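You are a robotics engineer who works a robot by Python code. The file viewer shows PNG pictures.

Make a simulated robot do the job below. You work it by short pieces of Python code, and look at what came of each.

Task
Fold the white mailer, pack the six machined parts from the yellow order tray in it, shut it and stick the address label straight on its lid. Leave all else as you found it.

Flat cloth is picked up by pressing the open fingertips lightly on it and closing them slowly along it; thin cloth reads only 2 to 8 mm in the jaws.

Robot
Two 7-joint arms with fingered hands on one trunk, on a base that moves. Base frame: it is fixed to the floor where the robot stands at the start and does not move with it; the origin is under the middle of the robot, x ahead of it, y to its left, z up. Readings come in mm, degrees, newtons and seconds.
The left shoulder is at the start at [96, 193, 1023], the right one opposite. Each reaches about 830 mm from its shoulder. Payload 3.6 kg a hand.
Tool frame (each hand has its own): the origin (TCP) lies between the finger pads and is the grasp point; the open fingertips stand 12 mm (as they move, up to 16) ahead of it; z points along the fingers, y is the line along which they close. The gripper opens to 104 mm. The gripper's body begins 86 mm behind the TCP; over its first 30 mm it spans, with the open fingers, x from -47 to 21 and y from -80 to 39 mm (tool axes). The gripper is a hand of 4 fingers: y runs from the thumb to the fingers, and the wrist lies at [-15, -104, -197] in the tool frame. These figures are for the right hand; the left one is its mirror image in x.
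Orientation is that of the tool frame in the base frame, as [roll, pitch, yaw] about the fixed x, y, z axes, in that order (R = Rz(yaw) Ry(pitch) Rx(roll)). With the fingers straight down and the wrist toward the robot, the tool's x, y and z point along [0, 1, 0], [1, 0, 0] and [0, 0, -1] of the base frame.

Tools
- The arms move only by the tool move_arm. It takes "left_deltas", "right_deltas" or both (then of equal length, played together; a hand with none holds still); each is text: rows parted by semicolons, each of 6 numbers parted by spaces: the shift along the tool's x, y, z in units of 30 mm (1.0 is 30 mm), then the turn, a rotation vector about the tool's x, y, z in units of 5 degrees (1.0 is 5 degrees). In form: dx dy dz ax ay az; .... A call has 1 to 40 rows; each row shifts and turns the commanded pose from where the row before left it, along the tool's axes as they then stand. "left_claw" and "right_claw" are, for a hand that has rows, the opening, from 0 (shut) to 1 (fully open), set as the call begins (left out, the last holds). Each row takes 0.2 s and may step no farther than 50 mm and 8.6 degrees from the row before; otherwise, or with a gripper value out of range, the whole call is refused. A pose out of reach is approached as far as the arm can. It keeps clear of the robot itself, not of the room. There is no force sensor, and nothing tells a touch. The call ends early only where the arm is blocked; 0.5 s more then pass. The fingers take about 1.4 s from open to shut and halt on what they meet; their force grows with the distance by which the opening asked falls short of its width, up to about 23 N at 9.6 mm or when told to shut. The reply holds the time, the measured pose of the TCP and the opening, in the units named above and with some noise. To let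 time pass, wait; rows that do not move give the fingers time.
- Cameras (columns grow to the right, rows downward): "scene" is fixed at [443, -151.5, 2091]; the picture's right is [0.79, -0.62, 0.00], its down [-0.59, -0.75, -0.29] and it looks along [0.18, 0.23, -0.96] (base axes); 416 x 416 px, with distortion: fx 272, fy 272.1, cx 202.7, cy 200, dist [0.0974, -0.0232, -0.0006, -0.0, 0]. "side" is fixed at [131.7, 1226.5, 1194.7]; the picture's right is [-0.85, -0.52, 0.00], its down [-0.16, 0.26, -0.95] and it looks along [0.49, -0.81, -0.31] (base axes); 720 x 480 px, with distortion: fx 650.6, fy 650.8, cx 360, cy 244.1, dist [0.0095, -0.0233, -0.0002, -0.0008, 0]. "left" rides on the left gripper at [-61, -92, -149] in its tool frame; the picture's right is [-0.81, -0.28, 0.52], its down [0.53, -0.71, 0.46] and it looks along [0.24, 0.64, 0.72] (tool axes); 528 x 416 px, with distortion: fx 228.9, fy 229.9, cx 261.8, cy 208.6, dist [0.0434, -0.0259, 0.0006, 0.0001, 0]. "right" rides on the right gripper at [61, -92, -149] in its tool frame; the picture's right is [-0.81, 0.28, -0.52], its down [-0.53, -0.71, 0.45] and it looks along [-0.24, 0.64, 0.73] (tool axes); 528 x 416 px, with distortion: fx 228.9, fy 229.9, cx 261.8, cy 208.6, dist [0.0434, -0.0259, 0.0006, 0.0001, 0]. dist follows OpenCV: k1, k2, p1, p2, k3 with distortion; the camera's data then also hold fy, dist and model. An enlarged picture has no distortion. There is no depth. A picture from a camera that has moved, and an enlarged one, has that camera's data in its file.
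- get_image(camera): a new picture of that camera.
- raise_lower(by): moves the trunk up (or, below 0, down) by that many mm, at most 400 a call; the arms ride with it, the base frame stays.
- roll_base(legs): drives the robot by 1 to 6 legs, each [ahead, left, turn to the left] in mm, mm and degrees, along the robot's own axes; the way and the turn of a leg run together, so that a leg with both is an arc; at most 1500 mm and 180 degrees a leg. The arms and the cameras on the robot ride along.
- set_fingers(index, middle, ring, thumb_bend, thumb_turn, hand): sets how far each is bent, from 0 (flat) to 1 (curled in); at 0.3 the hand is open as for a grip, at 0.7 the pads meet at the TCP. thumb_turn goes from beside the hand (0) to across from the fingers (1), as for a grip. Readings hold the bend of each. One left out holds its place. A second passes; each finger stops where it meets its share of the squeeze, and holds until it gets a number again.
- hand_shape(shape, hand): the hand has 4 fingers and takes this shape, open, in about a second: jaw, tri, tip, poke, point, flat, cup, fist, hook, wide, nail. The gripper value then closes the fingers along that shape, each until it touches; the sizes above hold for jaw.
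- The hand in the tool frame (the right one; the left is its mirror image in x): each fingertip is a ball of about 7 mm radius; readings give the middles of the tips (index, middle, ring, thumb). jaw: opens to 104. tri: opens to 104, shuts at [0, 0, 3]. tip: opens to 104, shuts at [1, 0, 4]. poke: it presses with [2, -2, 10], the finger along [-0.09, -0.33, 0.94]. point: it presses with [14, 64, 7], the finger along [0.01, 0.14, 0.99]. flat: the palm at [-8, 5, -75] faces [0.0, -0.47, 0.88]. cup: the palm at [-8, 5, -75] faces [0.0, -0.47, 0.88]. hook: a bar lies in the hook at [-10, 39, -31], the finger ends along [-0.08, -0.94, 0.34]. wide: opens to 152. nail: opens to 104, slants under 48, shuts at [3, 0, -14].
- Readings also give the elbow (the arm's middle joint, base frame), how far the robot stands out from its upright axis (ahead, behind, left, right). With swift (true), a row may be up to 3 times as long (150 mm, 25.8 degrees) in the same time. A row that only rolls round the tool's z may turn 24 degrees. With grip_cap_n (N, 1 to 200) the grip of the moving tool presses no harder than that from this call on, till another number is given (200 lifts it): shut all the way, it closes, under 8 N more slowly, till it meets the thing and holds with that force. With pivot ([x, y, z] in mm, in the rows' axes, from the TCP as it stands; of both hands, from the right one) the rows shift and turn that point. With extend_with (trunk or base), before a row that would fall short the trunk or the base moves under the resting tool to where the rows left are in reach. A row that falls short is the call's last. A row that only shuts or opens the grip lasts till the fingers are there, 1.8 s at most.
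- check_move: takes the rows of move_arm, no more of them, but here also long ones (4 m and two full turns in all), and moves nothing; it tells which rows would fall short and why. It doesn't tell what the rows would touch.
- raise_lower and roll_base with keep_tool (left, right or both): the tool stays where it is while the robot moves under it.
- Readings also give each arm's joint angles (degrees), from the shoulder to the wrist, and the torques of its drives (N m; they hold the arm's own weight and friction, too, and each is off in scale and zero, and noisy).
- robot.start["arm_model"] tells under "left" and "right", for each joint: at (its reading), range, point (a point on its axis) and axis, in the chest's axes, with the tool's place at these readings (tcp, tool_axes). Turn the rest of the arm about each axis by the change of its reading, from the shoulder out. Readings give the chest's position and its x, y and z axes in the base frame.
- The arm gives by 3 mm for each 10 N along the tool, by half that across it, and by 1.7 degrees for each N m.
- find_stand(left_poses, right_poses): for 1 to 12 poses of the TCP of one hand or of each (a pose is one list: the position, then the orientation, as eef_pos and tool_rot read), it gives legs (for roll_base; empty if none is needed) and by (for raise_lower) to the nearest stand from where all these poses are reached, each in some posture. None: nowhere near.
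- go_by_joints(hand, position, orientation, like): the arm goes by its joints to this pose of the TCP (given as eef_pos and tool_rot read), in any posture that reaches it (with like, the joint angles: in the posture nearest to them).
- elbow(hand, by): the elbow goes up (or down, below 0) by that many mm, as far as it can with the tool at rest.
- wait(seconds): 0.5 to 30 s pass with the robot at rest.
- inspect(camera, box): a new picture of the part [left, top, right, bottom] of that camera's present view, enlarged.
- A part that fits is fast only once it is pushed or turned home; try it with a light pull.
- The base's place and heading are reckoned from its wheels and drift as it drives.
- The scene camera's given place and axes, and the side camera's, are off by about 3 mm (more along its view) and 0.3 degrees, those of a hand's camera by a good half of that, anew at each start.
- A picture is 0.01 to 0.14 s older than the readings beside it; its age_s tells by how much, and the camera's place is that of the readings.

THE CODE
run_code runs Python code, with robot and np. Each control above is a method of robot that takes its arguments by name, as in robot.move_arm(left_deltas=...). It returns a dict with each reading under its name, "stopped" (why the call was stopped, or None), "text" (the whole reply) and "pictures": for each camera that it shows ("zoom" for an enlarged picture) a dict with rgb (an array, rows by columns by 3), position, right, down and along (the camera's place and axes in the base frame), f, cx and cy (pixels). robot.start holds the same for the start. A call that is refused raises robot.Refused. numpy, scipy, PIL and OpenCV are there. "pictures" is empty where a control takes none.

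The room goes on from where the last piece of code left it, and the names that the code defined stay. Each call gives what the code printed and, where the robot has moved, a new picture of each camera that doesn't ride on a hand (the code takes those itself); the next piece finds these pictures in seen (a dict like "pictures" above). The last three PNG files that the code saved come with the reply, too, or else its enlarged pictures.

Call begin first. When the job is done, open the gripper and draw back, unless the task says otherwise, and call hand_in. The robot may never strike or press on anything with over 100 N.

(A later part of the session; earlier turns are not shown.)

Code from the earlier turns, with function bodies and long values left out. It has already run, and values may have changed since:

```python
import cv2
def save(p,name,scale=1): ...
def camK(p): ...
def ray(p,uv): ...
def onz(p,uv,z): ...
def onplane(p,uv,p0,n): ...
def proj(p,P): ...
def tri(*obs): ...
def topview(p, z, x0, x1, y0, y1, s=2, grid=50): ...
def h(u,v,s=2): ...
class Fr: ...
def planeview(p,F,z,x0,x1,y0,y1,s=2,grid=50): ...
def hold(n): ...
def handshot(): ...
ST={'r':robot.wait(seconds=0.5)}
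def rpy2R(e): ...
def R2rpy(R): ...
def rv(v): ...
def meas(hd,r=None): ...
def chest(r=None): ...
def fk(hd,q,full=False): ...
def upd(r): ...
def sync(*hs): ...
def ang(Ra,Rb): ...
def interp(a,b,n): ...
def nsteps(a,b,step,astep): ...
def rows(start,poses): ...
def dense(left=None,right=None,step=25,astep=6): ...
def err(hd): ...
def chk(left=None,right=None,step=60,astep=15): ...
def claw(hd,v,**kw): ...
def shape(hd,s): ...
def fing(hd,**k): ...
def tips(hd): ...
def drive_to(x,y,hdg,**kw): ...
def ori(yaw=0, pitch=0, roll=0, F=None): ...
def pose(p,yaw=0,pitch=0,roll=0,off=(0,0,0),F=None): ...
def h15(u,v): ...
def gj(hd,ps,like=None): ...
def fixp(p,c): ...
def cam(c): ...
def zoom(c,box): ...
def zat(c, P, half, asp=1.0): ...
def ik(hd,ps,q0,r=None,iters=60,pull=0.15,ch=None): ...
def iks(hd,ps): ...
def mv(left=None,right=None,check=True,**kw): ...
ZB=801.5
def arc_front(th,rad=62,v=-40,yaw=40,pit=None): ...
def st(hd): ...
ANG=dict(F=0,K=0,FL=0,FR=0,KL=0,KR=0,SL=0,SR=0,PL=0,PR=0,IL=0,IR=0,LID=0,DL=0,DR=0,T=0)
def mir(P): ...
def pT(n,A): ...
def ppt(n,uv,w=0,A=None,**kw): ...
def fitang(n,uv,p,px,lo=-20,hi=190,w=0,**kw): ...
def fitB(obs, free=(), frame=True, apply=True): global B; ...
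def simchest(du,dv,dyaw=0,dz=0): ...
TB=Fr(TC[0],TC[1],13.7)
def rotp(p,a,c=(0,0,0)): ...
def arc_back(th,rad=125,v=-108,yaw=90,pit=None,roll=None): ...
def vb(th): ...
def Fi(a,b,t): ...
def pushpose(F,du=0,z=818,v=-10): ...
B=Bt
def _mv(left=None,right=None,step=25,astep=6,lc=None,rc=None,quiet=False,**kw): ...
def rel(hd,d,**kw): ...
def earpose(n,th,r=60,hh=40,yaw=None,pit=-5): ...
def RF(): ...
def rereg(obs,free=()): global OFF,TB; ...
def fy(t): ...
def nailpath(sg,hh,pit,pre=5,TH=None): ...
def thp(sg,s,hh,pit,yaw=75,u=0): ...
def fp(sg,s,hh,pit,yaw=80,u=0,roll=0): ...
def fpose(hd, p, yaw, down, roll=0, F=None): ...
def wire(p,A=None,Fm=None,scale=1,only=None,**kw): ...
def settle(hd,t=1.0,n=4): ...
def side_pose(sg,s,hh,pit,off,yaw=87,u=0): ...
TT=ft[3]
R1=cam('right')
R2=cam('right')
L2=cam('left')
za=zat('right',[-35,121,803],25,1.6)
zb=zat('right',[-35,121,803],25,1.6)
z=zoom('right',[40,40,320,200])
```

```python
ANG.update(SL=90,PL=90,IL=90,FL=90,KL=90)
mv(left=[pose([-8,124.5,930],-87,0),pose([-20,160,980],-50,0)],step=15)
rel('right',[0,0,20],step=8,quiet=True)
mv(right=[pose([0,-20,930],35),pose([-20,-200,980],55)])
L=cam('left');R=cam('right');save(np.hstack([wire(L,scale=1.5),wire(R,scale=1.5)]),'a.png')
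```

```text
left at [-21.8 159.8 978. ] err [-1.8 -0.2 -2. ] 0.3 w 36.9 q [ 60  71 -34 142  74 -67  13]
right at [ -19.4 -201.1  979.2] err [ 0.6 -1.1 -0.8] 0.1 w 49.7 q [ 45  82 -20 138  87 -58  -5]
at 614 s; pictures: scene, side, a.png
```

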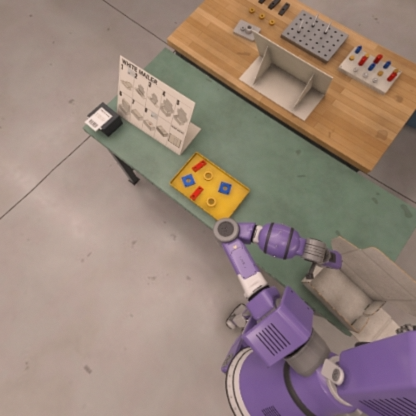

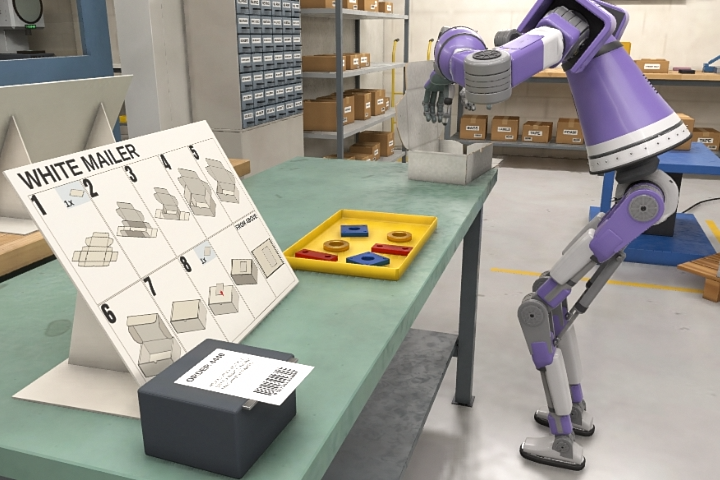

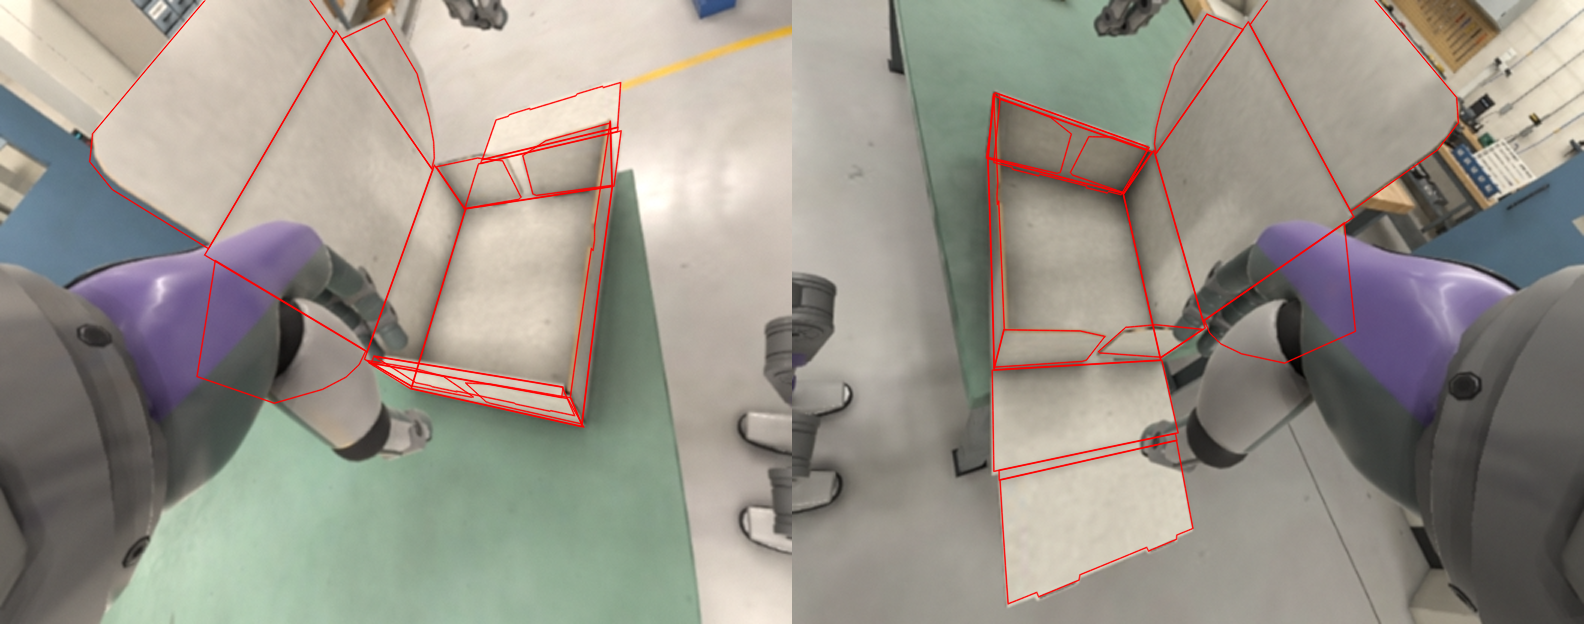

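```python
mv(left=[pose([0,20,930],-35),pose([0,20,830],-35),pose([0,20,816],-35)],step=20,lc=0.48);mv(left=pose([0,20,805],-35),step=5);st('left')
shape('right','jaw');shape('right','point');fing('right',index=0.0);settle('right')
def arcS(sg,th,rad=98,pit=None):
    t=np.radians(th)
    if pit is None: pit=np.interp(th,[0,40,90],[42,35,20])
    return fp(sg,127.5+rad*np.cos(t)+8.5*np.sin(t),rad*np.sin(t)-8.5*np.cos(t),pit,yaw=78)
pa=[fp(-1,300,130,10,70),fp(-1,335,40,35,70),fp(-1,335,-30,42,70),fp(-1,226,-28,42,78)]
print(chk(right=pa+[arcS(-1,t) for t in range(0,91,10)]))
```

```text
left at [  1.1  20.5 814.7] err [ 1.1  0.5 -1.3] 0.3 w 49.2 q [ 55  36 -63 127  20 -74  38]
left at [  1.8  18.9 815.5] err [ 1.8 -1.1 10.5] 0.5 w 49.7 q [ 54  36 -63 126  20 -73  38]
left tips [[24, -4, 811], [33, 10, 812], [44, 23, 815], [-25, 39, 813]] bend [0.52, 0.52, 0.51, 0.5, 1.0] tq [-1.05, 0.7, -1.01, -0.28] err [ 1.8 -1.1 10.5]
[0.13, 1.0, 1.0, 1.0, 0.88] [[9.6, 80.5, -8.5], [-9.9, -6.5, -56.6], [-24.5, -9.6, -62.8], [17.0, 34.3, -27.5]]
right [0.01, 1.0, 1.0, 1.0, 0.88] [[12.0, 96.2, -24.3], [-9.9, -6.5, -56.6], [-24.5, -9.6, -62.8], [17.0, 34.3, -27.5]]
right hand would fall short: row 8, 9, 10, 11 (row 8: the arm is stretched; short by 8.0 mm and 1.0 degrees; another posture of the arm reaches the last pose; with extend_with the robot looks for a place from which the rows are in reach)
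right fingertips at the last pose, as now bent (base frame): [[909.0, -679.0, 896.0], [917.0, -789.0, 892.0], [931.0, -796.0, 897.0], [896.0, -738.0, 878.0]]
at 627 s; pictures: scene, side
```

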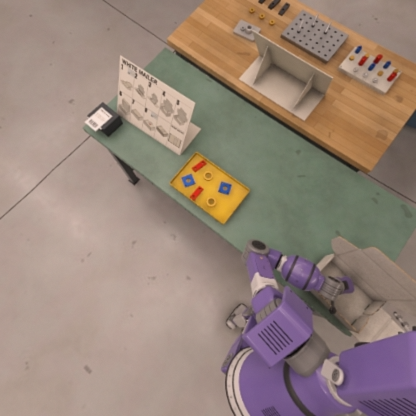

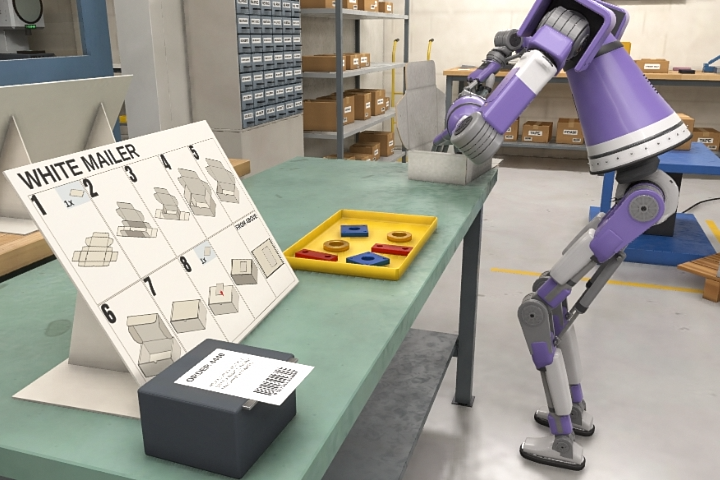

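```python
def arcS(sg,th,rad=98,pit=None):
    t=np.radians(th)
    if pit is None: pit=np.interp(th,[0,40,90],[42,35,20])
    return fp(sg,127.5+rad*np.cos(t)+8.5*np.sin(t),rad*np.sin(t)-8.5*np.cos(t),pit,yaw=np.interp(th,[0,50],[58,76]),u=-10)
pa=[fp(-1,280,130,10,60,u=-60),fp(-1,300,50,35,55,u=-115),fp(-1,300,-30,42,55,u=-115),fp(-1,226,-28,42,58,u=-10)]
print(chk(right=pa+[arcS(-1,t) for t in range(0,91,10)]))
mv(right=pa,step=18);st('right')
mv(right=[arcS(-1,t) for t in range(-4,47,5)],step=8);st('right');st('left');L1=cam('left');R1=cam('right')
save(np.hstack([wire(L1,scale=1.5,SR=42),wire(R1,scale=1.5,SR=42)]),'a.png')
```

```text
every row is in reach
right fingertips at the last pose, as now bent (base frame): [[898.0, -680.0, 897.0], [903.0, -790.0, 893.0], [917.0, -798.0, 897.0], [884.0, -738.0, 878.0]]
right at [ -27.5 -279.4  689.3] err [ 1.6 -0.4  1.4] 0.2 w 47.6 q [  18   22   22   62  106  -86 -115]
right tips [[-9, -226, 772], [-42, -321, 727], [-33, -334, 730], [-38, -264, 733]] bend [0.01, 1.0, 1.0, 1.0, 0.88] tq [5.23, 0.96, -0.4, 0.03] err [ 1.6 -0.4  1.4]
right at [ -15.3 -269.4  788.8] err [ 1.2  0.6 -1.2] 0.5 w 45.1 q [ 18  32  17  86 103 -90 -92]
right tips [[-11, -202, 857], [-15, -307, 833], [-3, -316, 837], [-28, -251, 830]] bend [0.01, 1.0, 1.0, 1.0, 0.88] tq [5.75, 1.62, -0.17, 0.11] err [ 1.2  0.6 -1.2]
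left tips [[25, -5, 812], [36, 8, 812], [46, 21, 815], [-25, 37, 812]] bend [0.51, 0.51, 0.51, 0.5, 1.0] tq [-1.36, 0.81, -1.66, -0.31] err [ 3.3 -3.  10.4]
at 639 s; pictures: scene, side, a.png
```

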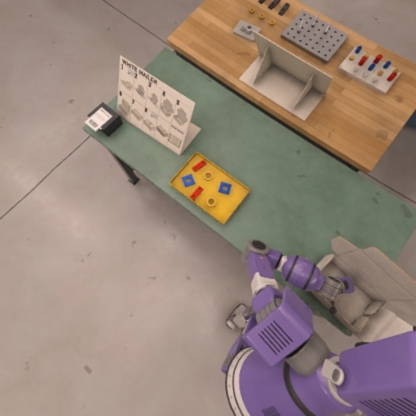

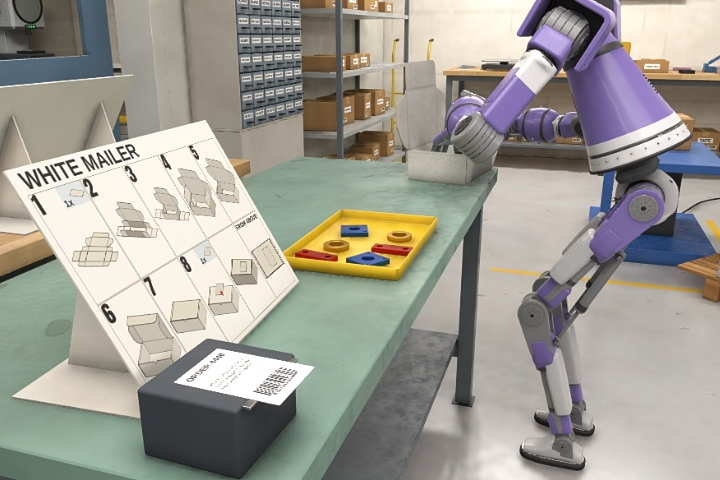

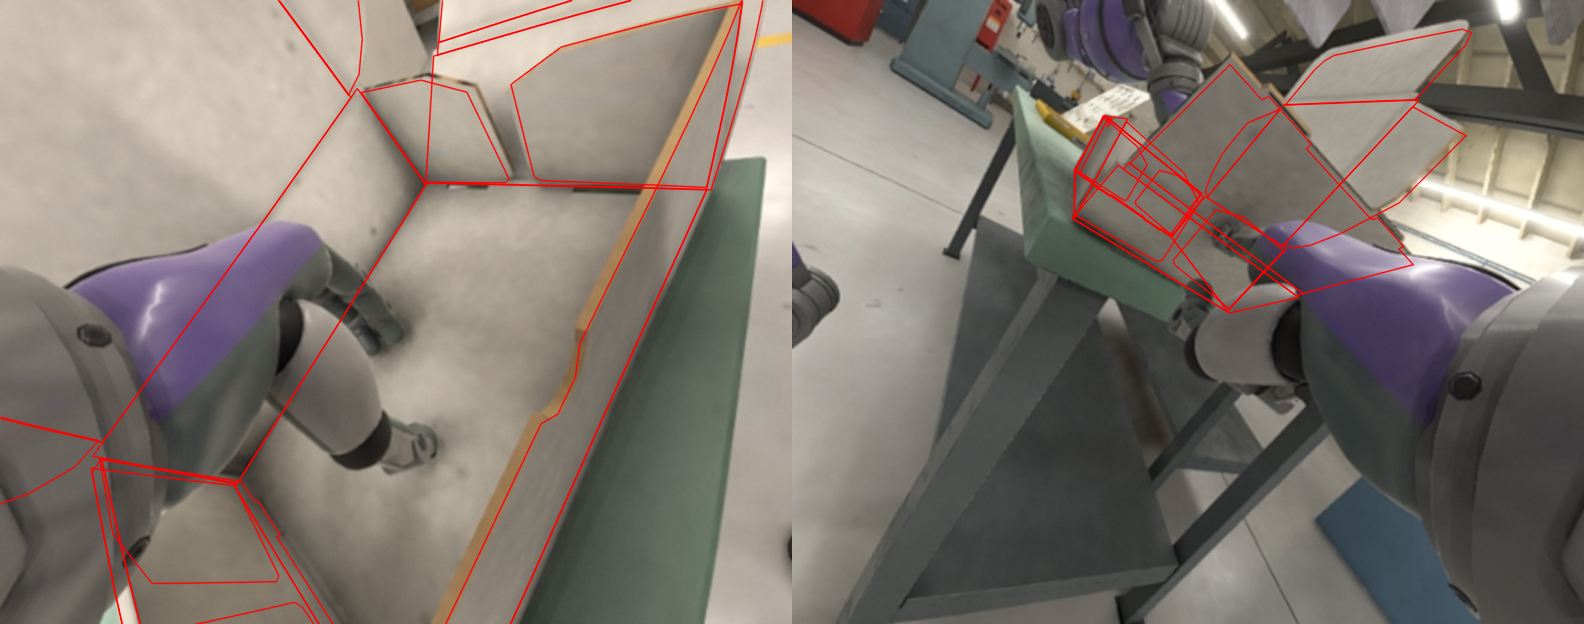

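```python
mv(right=[arcS(-1,t) for t in range(50,96,5)],step=8);st('right');L1=cam('left')
mv(right=[fp(-1,170,95,20,76,u=-10),fp(-1,260,120,20,76,u=-10)],step=12)
shape('right','jaw');claw('right',1,grip_cap_n=200);fing('right',index=0.3,middle=0.3,ring=0.3,thumb_bend=0.68,thumb_turn=1.0);ftR=settle('right')
L2=cam('left');R2=cam('right')
save(np.hstack([wire(L1,scale=1.2,SR=90),wire(L2,scale=1.2,SR=60),wire(R2,scale=1.2,SR=60)]),'a.png')
```

```text
right at [ -18.2 -212.3  843.7] err [ 0.4 -1.3  2.5] 0.9 w 47.4 q [ 17  35  12 110  92 -84 -69]
right tips [[-12, -130, 900], [-15, -240, 894], [-2, -249, 899], [-29, -187, 882]] bend [0.0, 1.0, 1.0, 1.0, 0.88] tq [4.64, 0.32, 0.46, 0.08] err [ 0.4 -1.3  2.5]
right at [ -17.2 -344.2  863. ] err [ 1.4 -0.7  0.2] 0.2 w 48.4 q [ 18  45  22  92 103 -95 -81]
right width 95.1 [0.31, 0.3, 0.3, 0.35, 0.97]
[0.3, 0.3, 0.3, 0.69, 1.0] [[6.0, 57.9, 3.4], [-10.8, 59.1, 4.4], [-27.6, 60.2, 1.6], [0.5, -9.6, 2.7]]
right [0.3, 0.3, 0.3, 0.69, 1.0] [[6.0, 57.9, 3.4], [-10.8, 59.1, 4.4], [-27.6, 60.2, 1.6], [0.5, -9.6, 2.7]]
at 651 s; pictures: scene, side, a.png
```

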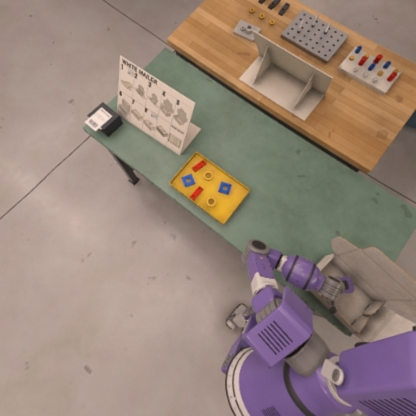

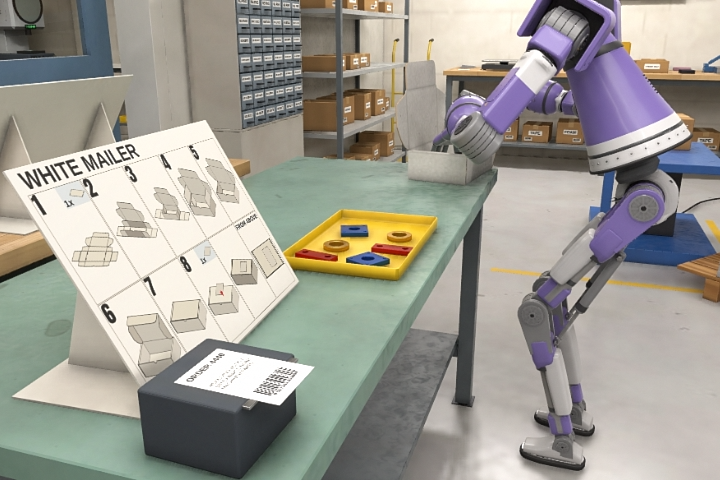

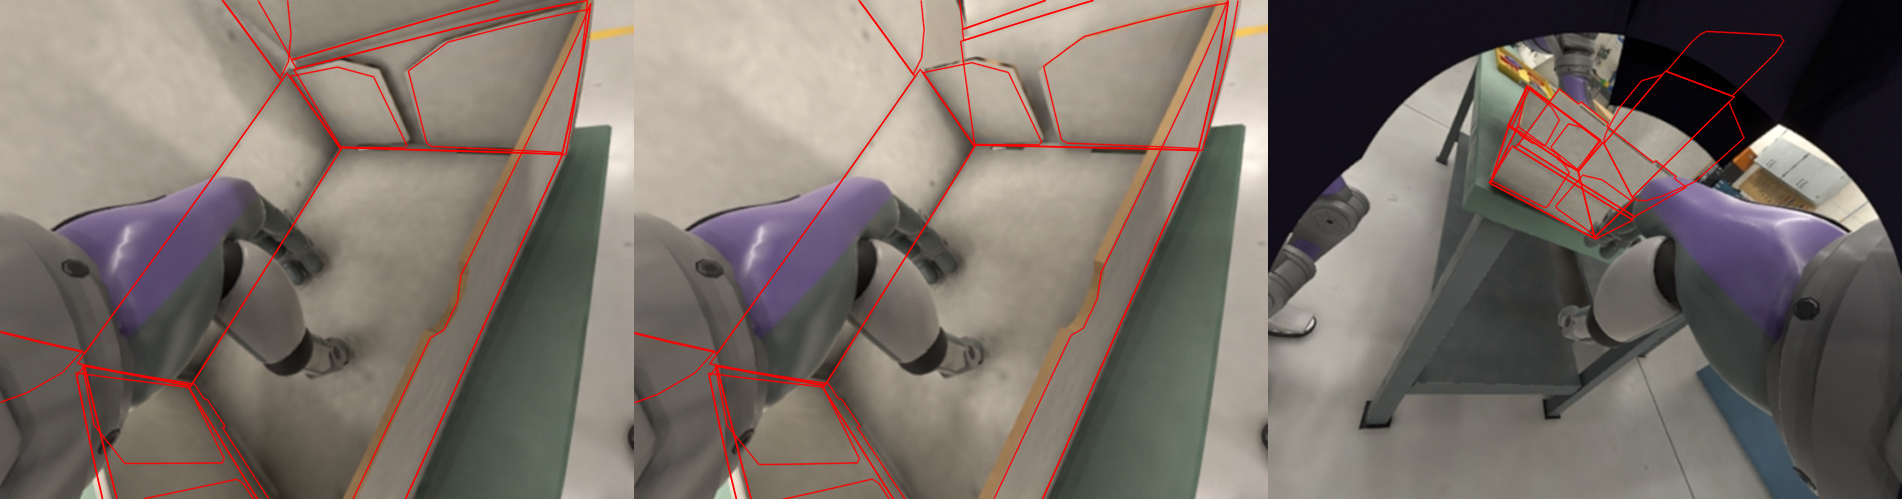

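```python
ANG.update(SR=61)
upd(robot.elbow(hand='right',by=140));sync('right');print(ST['r']['right_joint angles'])
FTR=np.array([-8,59,4.]);TTR=ftR[3]
mv(right=[side_pose(-1,250,125,45,FTR,yaw=82),side_pose(-1,222,122,48,FTR,yaw=85)],step=12)
mv(right=[side_pose(-1,s,hh,pit,FTR) for s,hh,pit in [(190,135,46),(150,143,42),(120,145,40),(98,135,38)]],step=6);st('right');L1=cam('left')
mv(right=[side_pose(-1,84,119,36,FTR),side_pose(-1,138,68,30,TTR,u=-8),side_pose(-1,137,64,20,TTR,u=-8)],step=5,astep=3);st('right');R2=cam('right');L2=cam('left')
save(np.hstack([wire(L1,scale=1.2,SR=90,PR=20,IR=20),wire(L2,scale=1.2,SR=90,PR=45,IR=45),wire(R2,scale=1.2,SR=90,PR=45,IR=45)]),'a.png')
```

```text
[7.3, 76.6, -2.5, 92.0, 137.8, -65.4, -98.9]
right at [ -10.6 -262.3  883.4] err [1.1 1.3 1.1] 0.5 w 53.8 q [  24   56   -8   82  142  -85 -103]
right at [ -10.  -145.8  903.8] err [0.6 0.6 0.5] 0.1 w 52.3 q [ 29  57 -18 107 128 -63 -84]
right tips [[-13, -99, 937], [8, -98, 940], [20, -99, 940], [-11, -152, 896]] bend [0.31, 0.29, 0.3, 0.69, 1.0] tq [4.4, 0.73, 0.37, 0.09] err [0.6 0.6 0.5]
right at [  -6.7 -128.4  872. ] err [0.3 0.5 0.7] 0.2 w 56.7 q [ 41  58 -30 114 105 -59 -64]
right tips [[-12, -70, 892], [7, -71, 889], [24, -73, 891], [-7, -136, 869]] bend [0.27, 0.3, 0.3, 0.66, 1.0] tq [4.06, 0.67, 0.55, 0.04] err [0.3 0.5 0.7]
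at 663 s; pictures: scene, side, a.png
```

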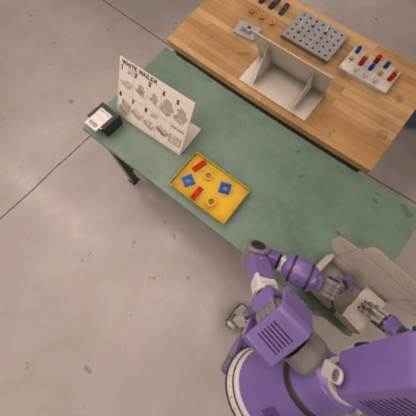

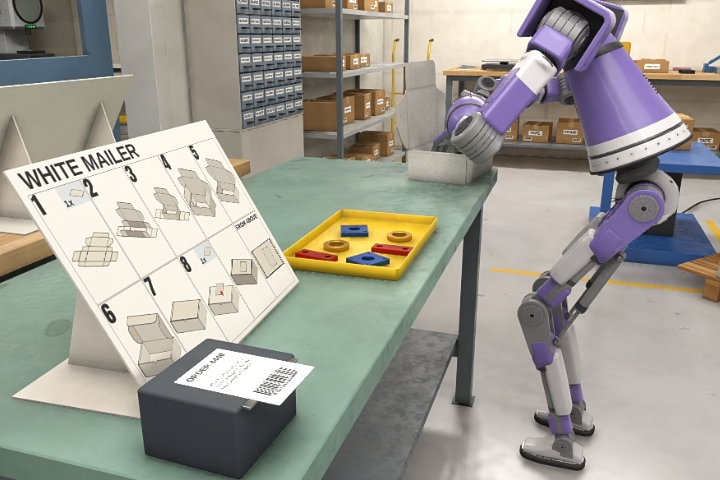

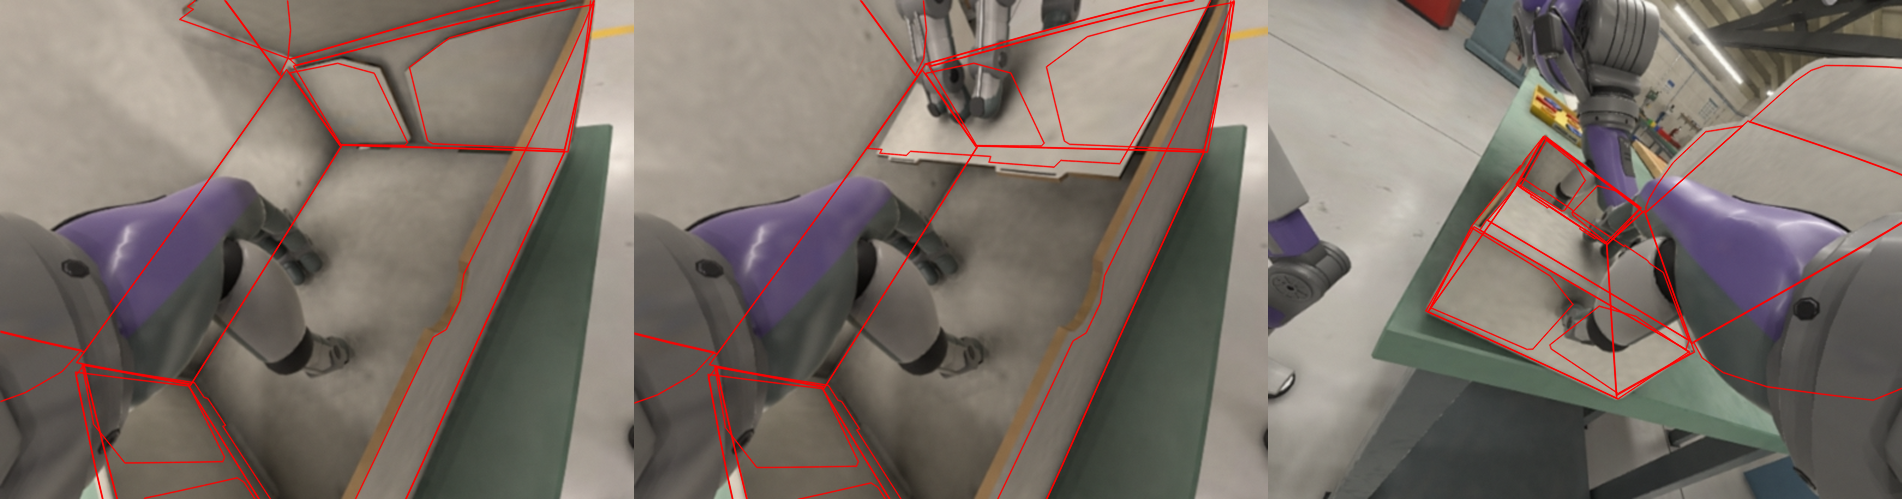

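```python
mv(right=[side_pose(-1,136,55,10,TTR,u=-8),side_pose(-1,136,45,3,TTR,u=-8)],step=4,astep=3);st('right')
fing('right',index=0.45,middle=0.45,ring=0.45)
mv(right=[side_pose(-1,136,35,0,TTR,u=-8)],step=4,astep=3);st('right');L1=cam('left')
fing('right',index=0.56,middle=0.56,ring=0.56);settle('right',0.5,3)
mv(right=pose([-8,-124.5,ZB+28],87,0),step=3);st('right');L2=cam('left')
save(np.hstack([wire(L1,scale=1.5,SR=90,PR=72,IR=72),wire(L2,scale=1.5,SR=90,PR=82,IR=82)]),'a.png')
```

```text
right at [  -6.  -126.2  850.6] err [1.  0.4 0.9] 0.2 w 56.1 q [ 52  55 -41 118  84 -66 -44]
right tips [[-8, -65, 852], [9, -67, 851], [25, -68, 852], [-7, -137, 848]] bend [0.28, 0.3, 0.3, 0.67, 1.0] tq [3.96, 0.39, 0.53, 0.03] err [1.  0.4 0.9]
[0.39, 0.39, 0.41, 0.67, 1.0] [[6.6, 46.9, 5.1], [-11.5, 46.6, 4.9], [-27.0, 45.2, 0.6], [-0.2, -11.1, 2.8]]
right at [  -5.6 -128.2  841.2] err [ 1.4 -1.8  2. ] 0.3 w 34.4 q [ 53  54 -43 118  81 -68 -42]
right tips [[-9, -86, 837], [7, -88, 836], [24, -87, 841], [-7, -135, 839]] bend [0.43, 0.44, 0.43, 0.7, 1.0] tq [4.11, 0.64, 1.0, 0.19] err [ 1.4 -1.8  2. ]
[0.57, 0.56, 0.57, 0.7, 1.0] [[5.0, 24.4, 3.9], [-11.3, 26.4, 3.3], [-27.2, 25.3, 0.0], [-0.1, -11.2, 4.0]]
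right [0.54, 0.57, 0.56, 0.68, 1.0] [[3.0, 29.3, 2.7], [-10.2, 25.1, 3.0], [-27.2, 26.0, 0.3], [0.7, -10.7, 2.3]]
right at [  -7.  -124.2  831.8] err [1.  0.3 2.3] 0.1 w 24.7 q [ 52  53 -44 117  80 -67 -43]
right tips [[-12, -99, 827], [6, -100, 830], [22, -100, 832], [-7, -137, 829]] bend [0.55, 0.58, 0.56, 0.67, 1.0] tq [3.08, 0.15, 0.28, 0.05] err [1.  0.3 2.3]
at 671 s; pictures: scene, side, a.png
```

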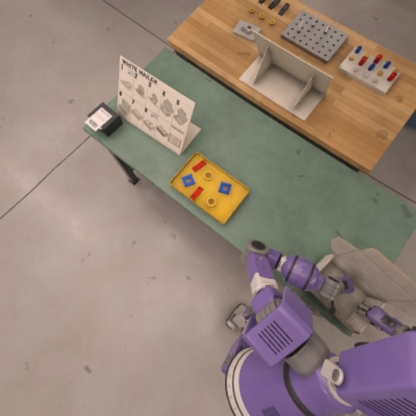

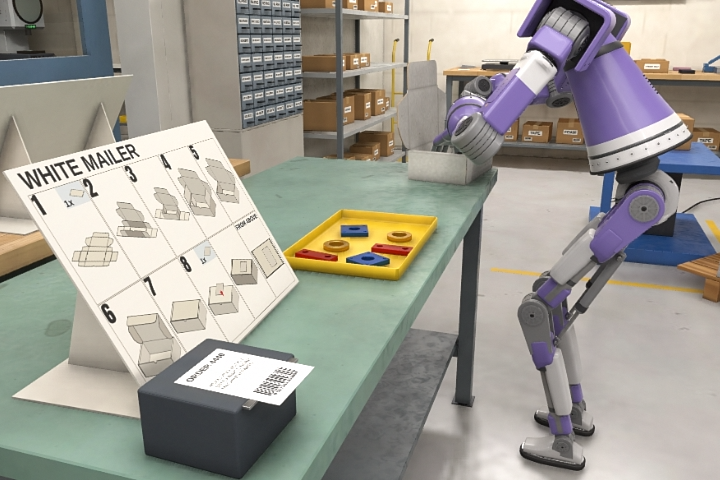

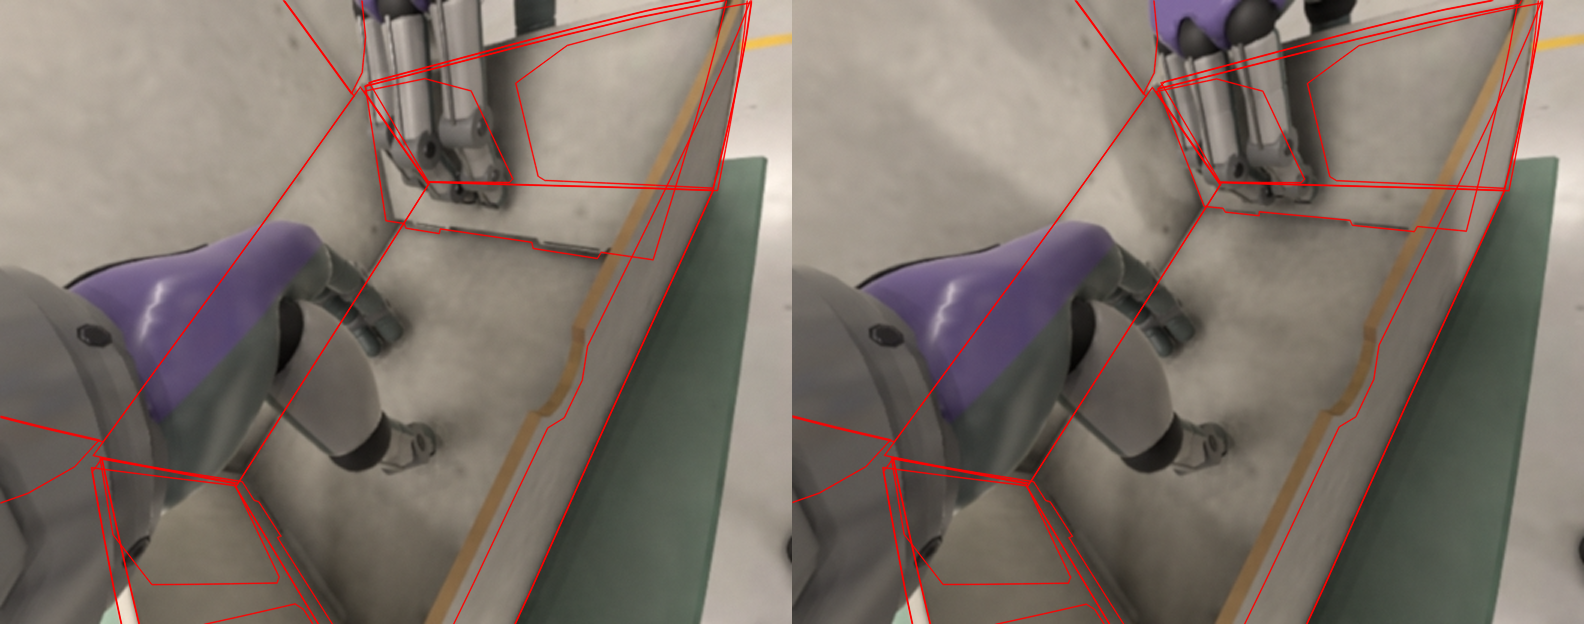

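```python
claw('right',0);settle('right',0.5,4);st('right')
za=zat('left',[-35,-121,803],30,1.6)
claw('right',0.35);settle('right',0.5,2)
zb=zat('left',[-35,-121,803],30,1.6)
save(np.hstack([za['rgb'],zb['rgb']]),'a.png',1.4)
ANG.update(SR=90,PR=90,IR=90,FR=90,KR=90,F=89,K=86)
L2=cam('left');save(wire(L2,scale=1.5),'b.png')
```

```text
right width 22.7 [0.59, 0.57, 0.58, 0.67, 1.0]
right [0.59, 0.58, 0.58, 0.67, 1.0] [[6.7, 22.3, 3.1], [-11.2, 24.2, 2.7], [-27.8, 24.0, 0.2], [-0.2, -11.3, 2.3]]
right tips [[-12, -102, 827], [6, -101, 827], [23, -102, 830], [-6, -136, 828]] bend [0.59, 0.58, 0.58, 0.67, 1.0] tq [4.17, 0.68, 0.67, 0.17] err [ 1.9 -0.1  0.5]
right width 42.7 [0.53, 0.51, 0.53, 0.56, 1.0]
right [0.56, 0.55, 0.56, 0.57, 1.0] [[5.9, 24.8, 4.2], [-11.2, 25.1, 3.9], [-27.2, 26.5, 0.3], [0.0, -26.0, 3.4]]
at 676 s; pictures: scene, side, a.png, b.png
```

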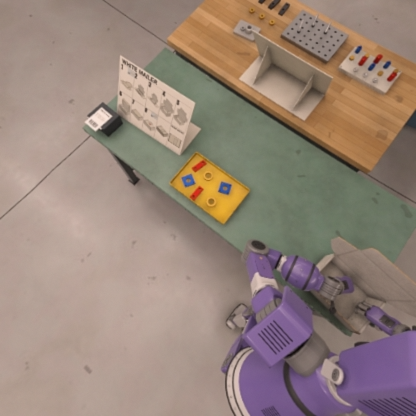

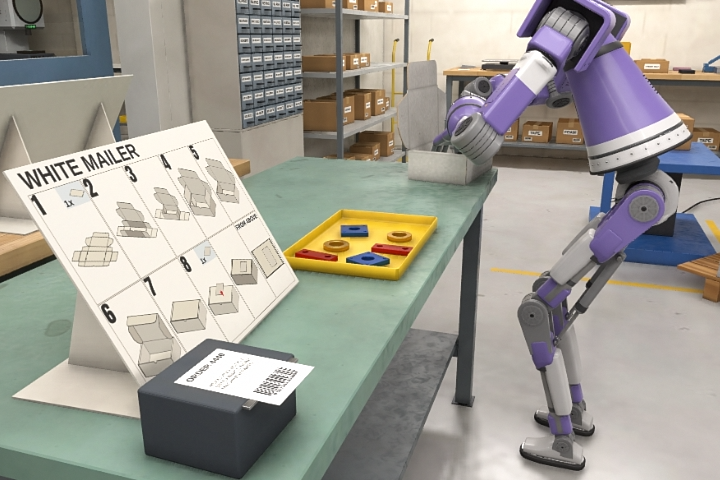

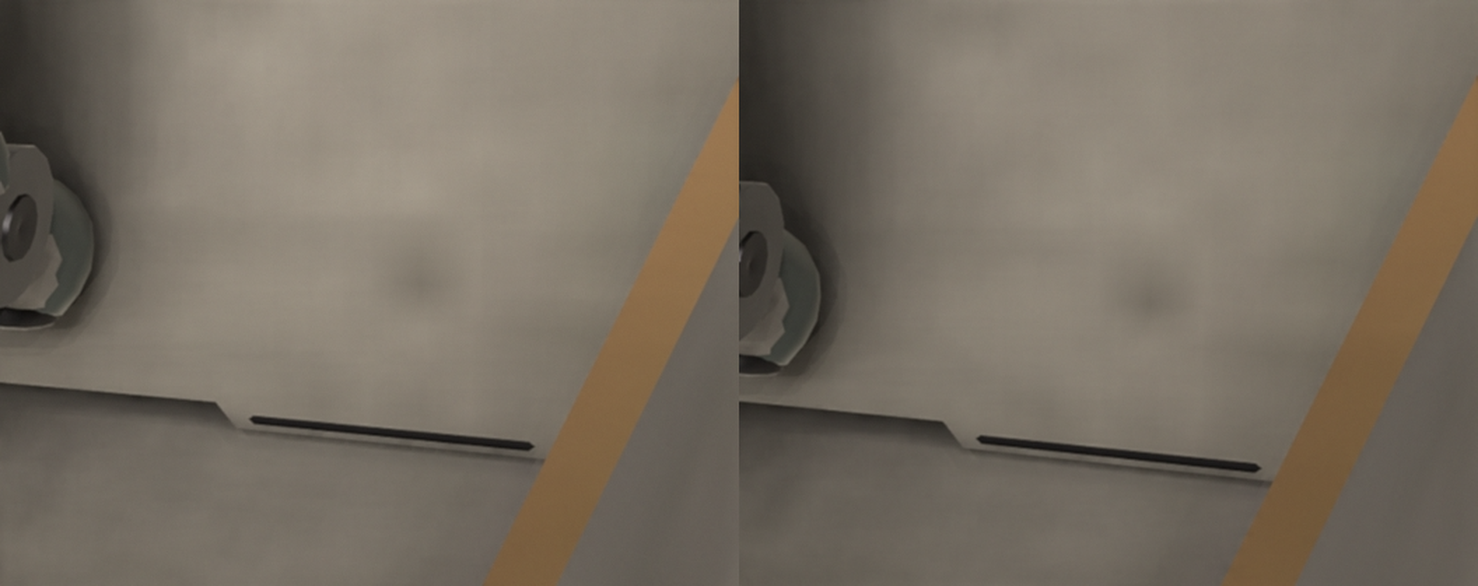

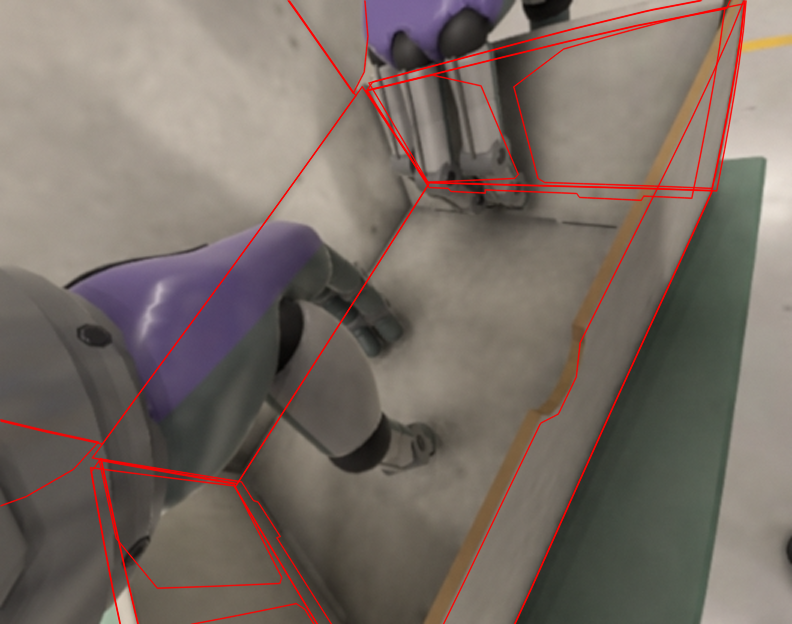

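```python
mv(right=pose([-8,-124.5,ZB+17],87,0),step=3);st('right')
claw('right',0);settle('right',0.5,3);st('right')
if ST['r']['right_grip_width']>10:
    for dz in (19.5,22):
        mv(right=pose([-8,-124.5,ZB+dz],87,0),step=2);settle('right',0.5,2);st('right')
        if ST['r']['right_grip_width']<10: break
za=zat('left',[-35,-121,803],30,1.6);save(za,'a.png',1.4);R2=cam('right');save(wire(R2,scale=1.5),'b.png')
```

```text
right at [  -7.  -122.1  820.3] err [1.  2.4 1.8] 0.3 w 36.9 q [ 51  52 -44 116  79 -65 -44]
right tips [[-11, -95, 816], [4, -96, 817], [21, -97, 820], [-8, -148, 817]] bend [0.54, 0.55, 0.56, 0.57, 1.0] tq [1.92, -0.56, -0.4, 0.02] err [1.  2.4 1.8]
right width 25.1 [0.6, 0.58, 0.58, 0.65, 1.0]
right [0.61, 0.59, 0.59, 0.65, 1.0] [[6.2, 20.5, 3.7], [-10.6, 21.6, 3.2], [-26.7, 22.5, -1.3], [-0.6, -9.5, 1.3]]
right tips [[-13, -104, 813], [4, -104, 814], [20, -104, 818], [-8, -135, 816]] bend [0.61, 0.59, 0.59, 0.65, 1.0] tq [4.9, 0.89, 0.99, 0.15] err [ 0.1 -0.6 -1.3]
right at [  -7.9 -125.3  817.5] err [ 0.1 -0.8 -3.5] 0.3 w 23.3 q [ 51  52 -45 116  79 -66 -44]
right [0.62, 0.61, 0.61, 0.65, 1.0] [[6.9, 18.0, 2.7], [-11.0, 19.6, 3.2], [-27.0, 19.5, 0.2], [0.2, -9.8, 2.1]]
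right tips [[-13, -108, 816], [5, -107, 816], [21, -108, 819], [-8, -136, 817]] bend [0.62, 0.61, 0.61, 0.65, 1.0] tq [6.3, 1.5, 1.66, 0.19] err [ 0.5 -1.9 -1.9]
right at [  -7.4 -126.9  819.5] err [ 0.6 -2.4 -4. ] 0.5 w 18.2 q [ 51  53 -45 116  79 -66 -44]
right [0.66, 0.64, 0.63, 0.74, 1.0] [[6.1, 14.7, 2.3], [-11.4, 15.8, 3.2], [-27.6, 17.1, -1.6], [0.2, -5.7, 2.5]]
right tips [[-12, -112, 815], [5, -112, 814], [21, -112, 818], [-8, -133, 815]] bend [0.66, 0.64, 0.63, 0.74, 1.0] tq [7.33, 1.86, 2.2, 0.25] err [ 1.  -2.9 -6.4]
at 685 s; pictures: scene, side, a.png, b.png
```

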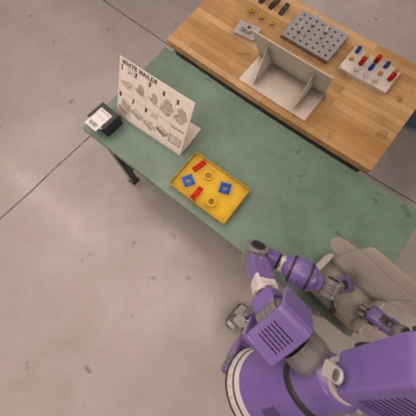

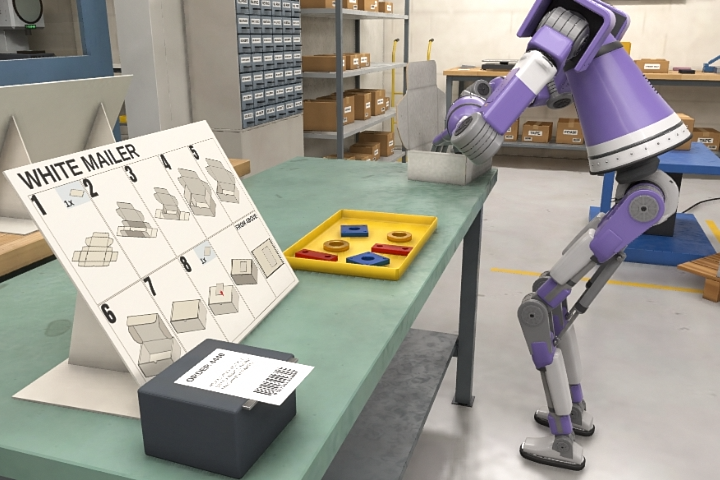

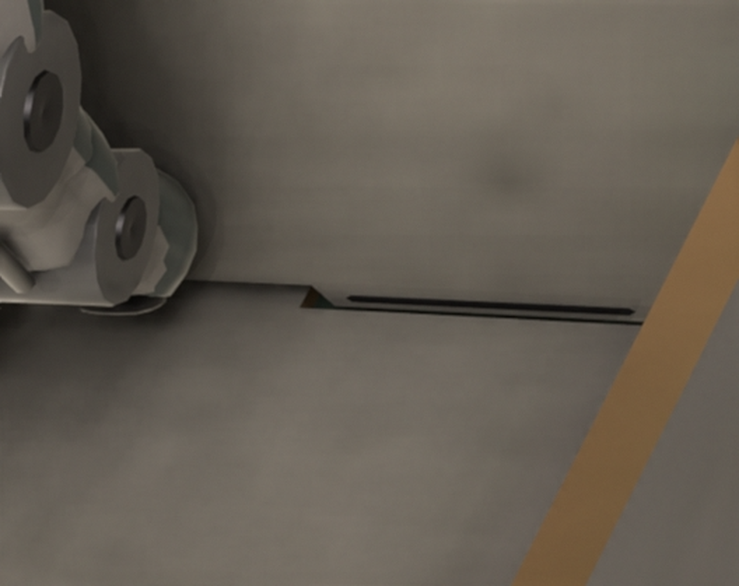

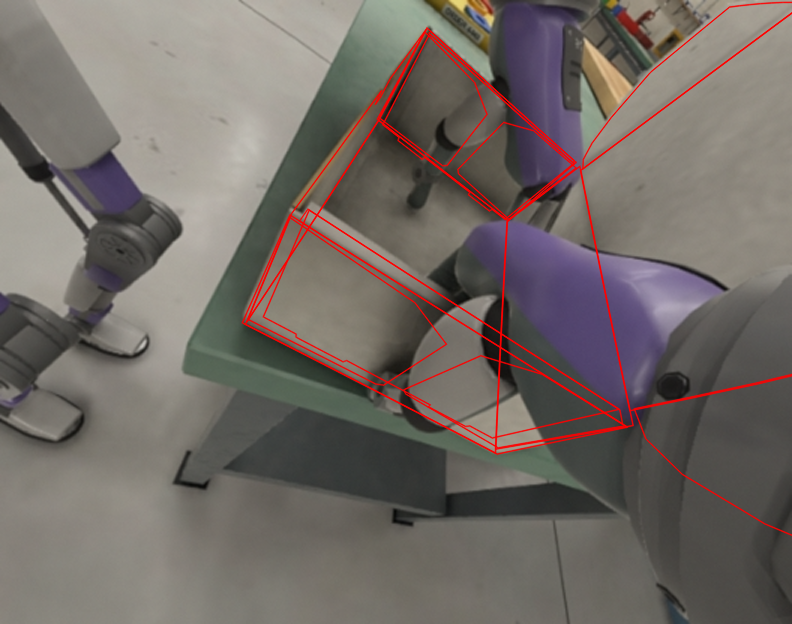

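```python
mv(right=pose([-8,-124.5,ZB+15],87,0),step=2);settle('right',0.5,2);st('right')
za=zat('left',[-35,-121,803],30,1.6)
claw('right',0.35);settle('right',0.5,2)
zb=zat('left',[-35,-121,803],30,1.6)
save(np.hstack([za['rgb'],zb['rgb']]),'a.png',1.4)
L2=cam('left');save(wire(L2,scale=1.5),'b.png')
```

```text
right at [  -6.4 -125.8  818.9] err [ 1.6 -1.3  2.4] 0.5 w 11.1 q [ 51  52 -44 116  79 -66 -44]
right [0.67, 0.66, 0.65, 0.72, 1.0] [[5.8, 12.9, 2.8], [-10.2, 13.4, 2.7], [-26.9, 16.1, -1.4], [0.2, -5.3, 2.1]]
right tips [[-11, -112, 816], [5, -113, 816], [21, -111, 820], [-7, -131, 817]] bend [0.67, 0.66, 0.65, 0.72, 1.0] tq [4.59, 0.87, 1.64, 0.13] err [ 1.6 -1.2  2.3]
right width 38.3 [0.56, 0.56, 0.56, 0.55, 1.0]
right [0.56, 0.56, 0.56, 0.55, 1.0] [[6.0, 25.2, 3.4], [-11.4, 24.3, 3.9], [-26.8, 26.3, -0.1], [0.0, -27.2, 3.2]]
at 690 s; pictures: scene, side, a.png, b.png
```

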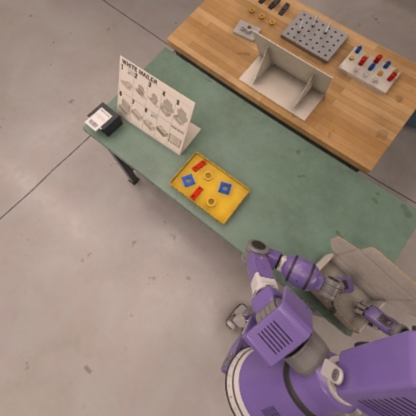

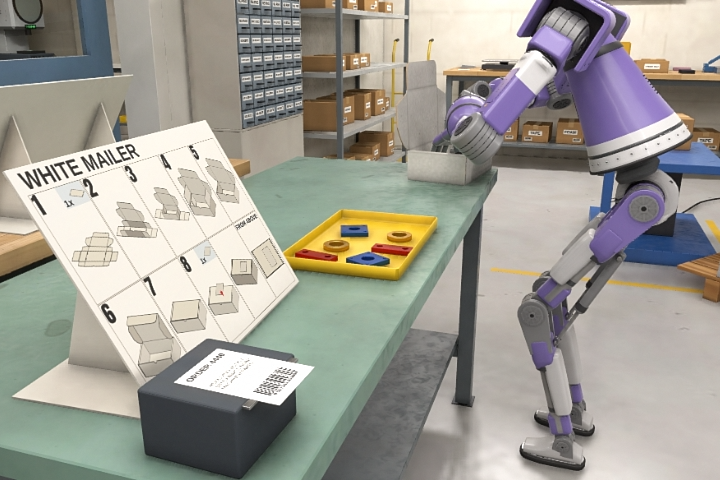

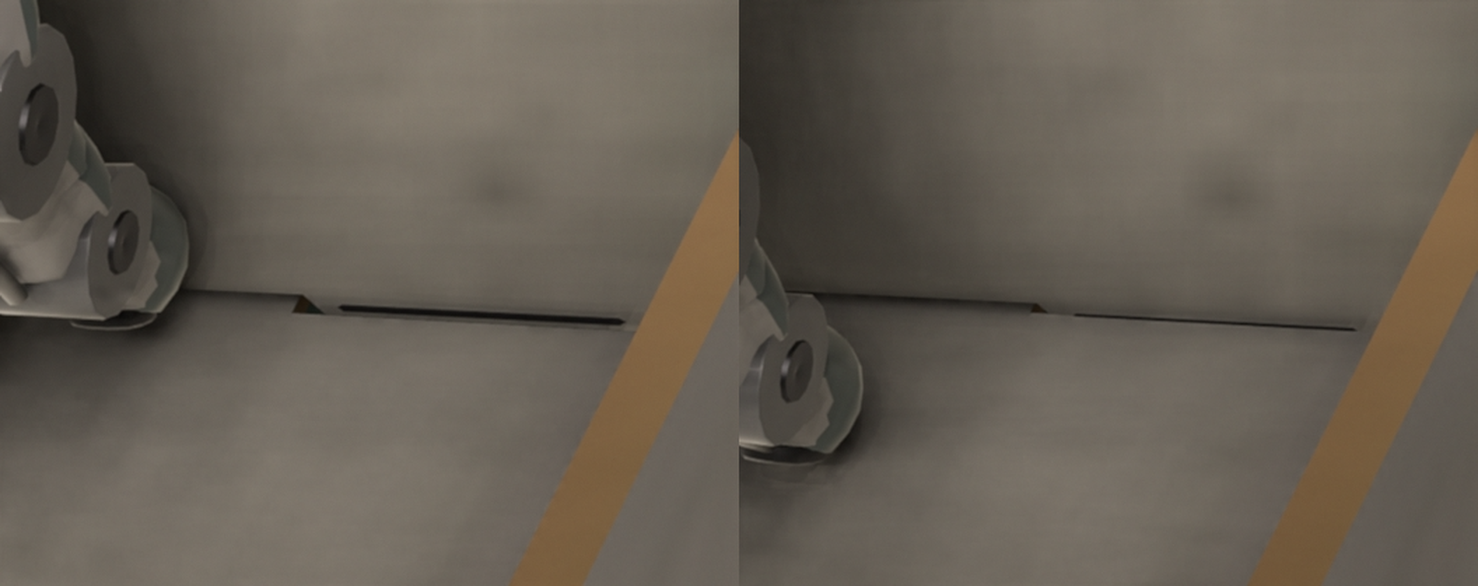

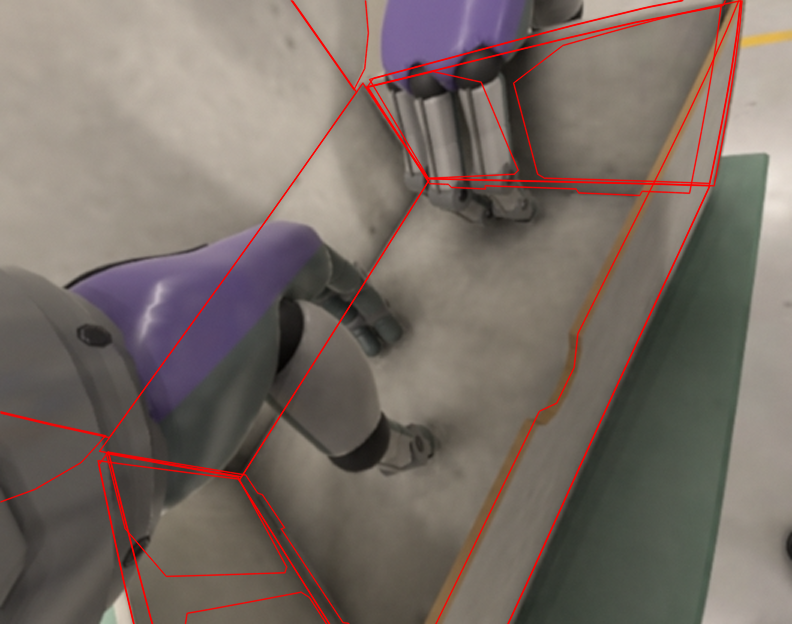

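```python
rel('left',[0,0,20],step=8,quiet=True)
mv(left=[pose([0,40,925],-45),pose([-8,124.5,925],-87)],right=pose([-8,-124.5,ZB+52],87,0),lc=0.4,step=15)
mv(left=pose([-8,124.5,ZB+52],-87),step=12)
upd(robot.move_arm(left_deltas=hold(1),right_deltas=hold(1),left_claw=0,right_claw=0,grip_cap_n=10));st('left');st('right')
mv(left=pose([-8,124.5,ZB+67],-87),right=pose([-8,-124.5,ZB+67],87),step=5)
print(TB.l(B.o),TB.yaw,B.yaw,TB.l(ST['r']['robot x, y, heading'][:2]+[0]))
save(zat('side',[0,0,900],70,1.5),'a.png',1.3)
```

```text
left at [ -7.9 124.1 925.2] err [ 0.1 -0.4  0.2] 0.3 w 41.4 q [ 70  59 -51 125  90 -69 -32]
right at [  -6.9 -122.7  853.7] err [1.1 1.8 0.2] 0.1 w 38.6 q [ 53  54 -43 120  81 -69 -40]
left at [ -9. 124. 855.] err [-1.  -0.5  1.5] 0.3 w 41.4 q [ 62  57 -54 120  84 -63 -39]
left tips [[-15, 116, 851], [2, 115, 850], [20, 114, 854], [-9, 136, 852]] bend [0.7, 0.68, 0.67, 0.67, 1.0] tq [2.97, 0.57, 0.54, -0.04] err [-1.  -0.2  1.2]
right tips [[-13, -115, 849], [4, -114, 851], [21, -114, 854], [-7, -135, 851]] bend [0.69, 0.69, 0.68, 0.67, 1.0] tq [3.7, 0.34, 0.63, 0.08] err [1.2 1.5 0.1]
left at [ -9.2 124.3 868.6] err [-1.2 -0.2  0.1] 0.3 w 7.1 q [ 64  57 -53 121  85 -64 -38]
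right at [  -7.5 -122.3  870.2] err [0.5 2.2 1.7] 0.2 w 5.6 q [ 55  54 -42 121  82 -70 -39]
[130.4 129.2   0. ] 14.282959008727076 4.785494135228936 [-250.8  190.8    0. ]
at 701 s; pictures: scene, side, a.png
```

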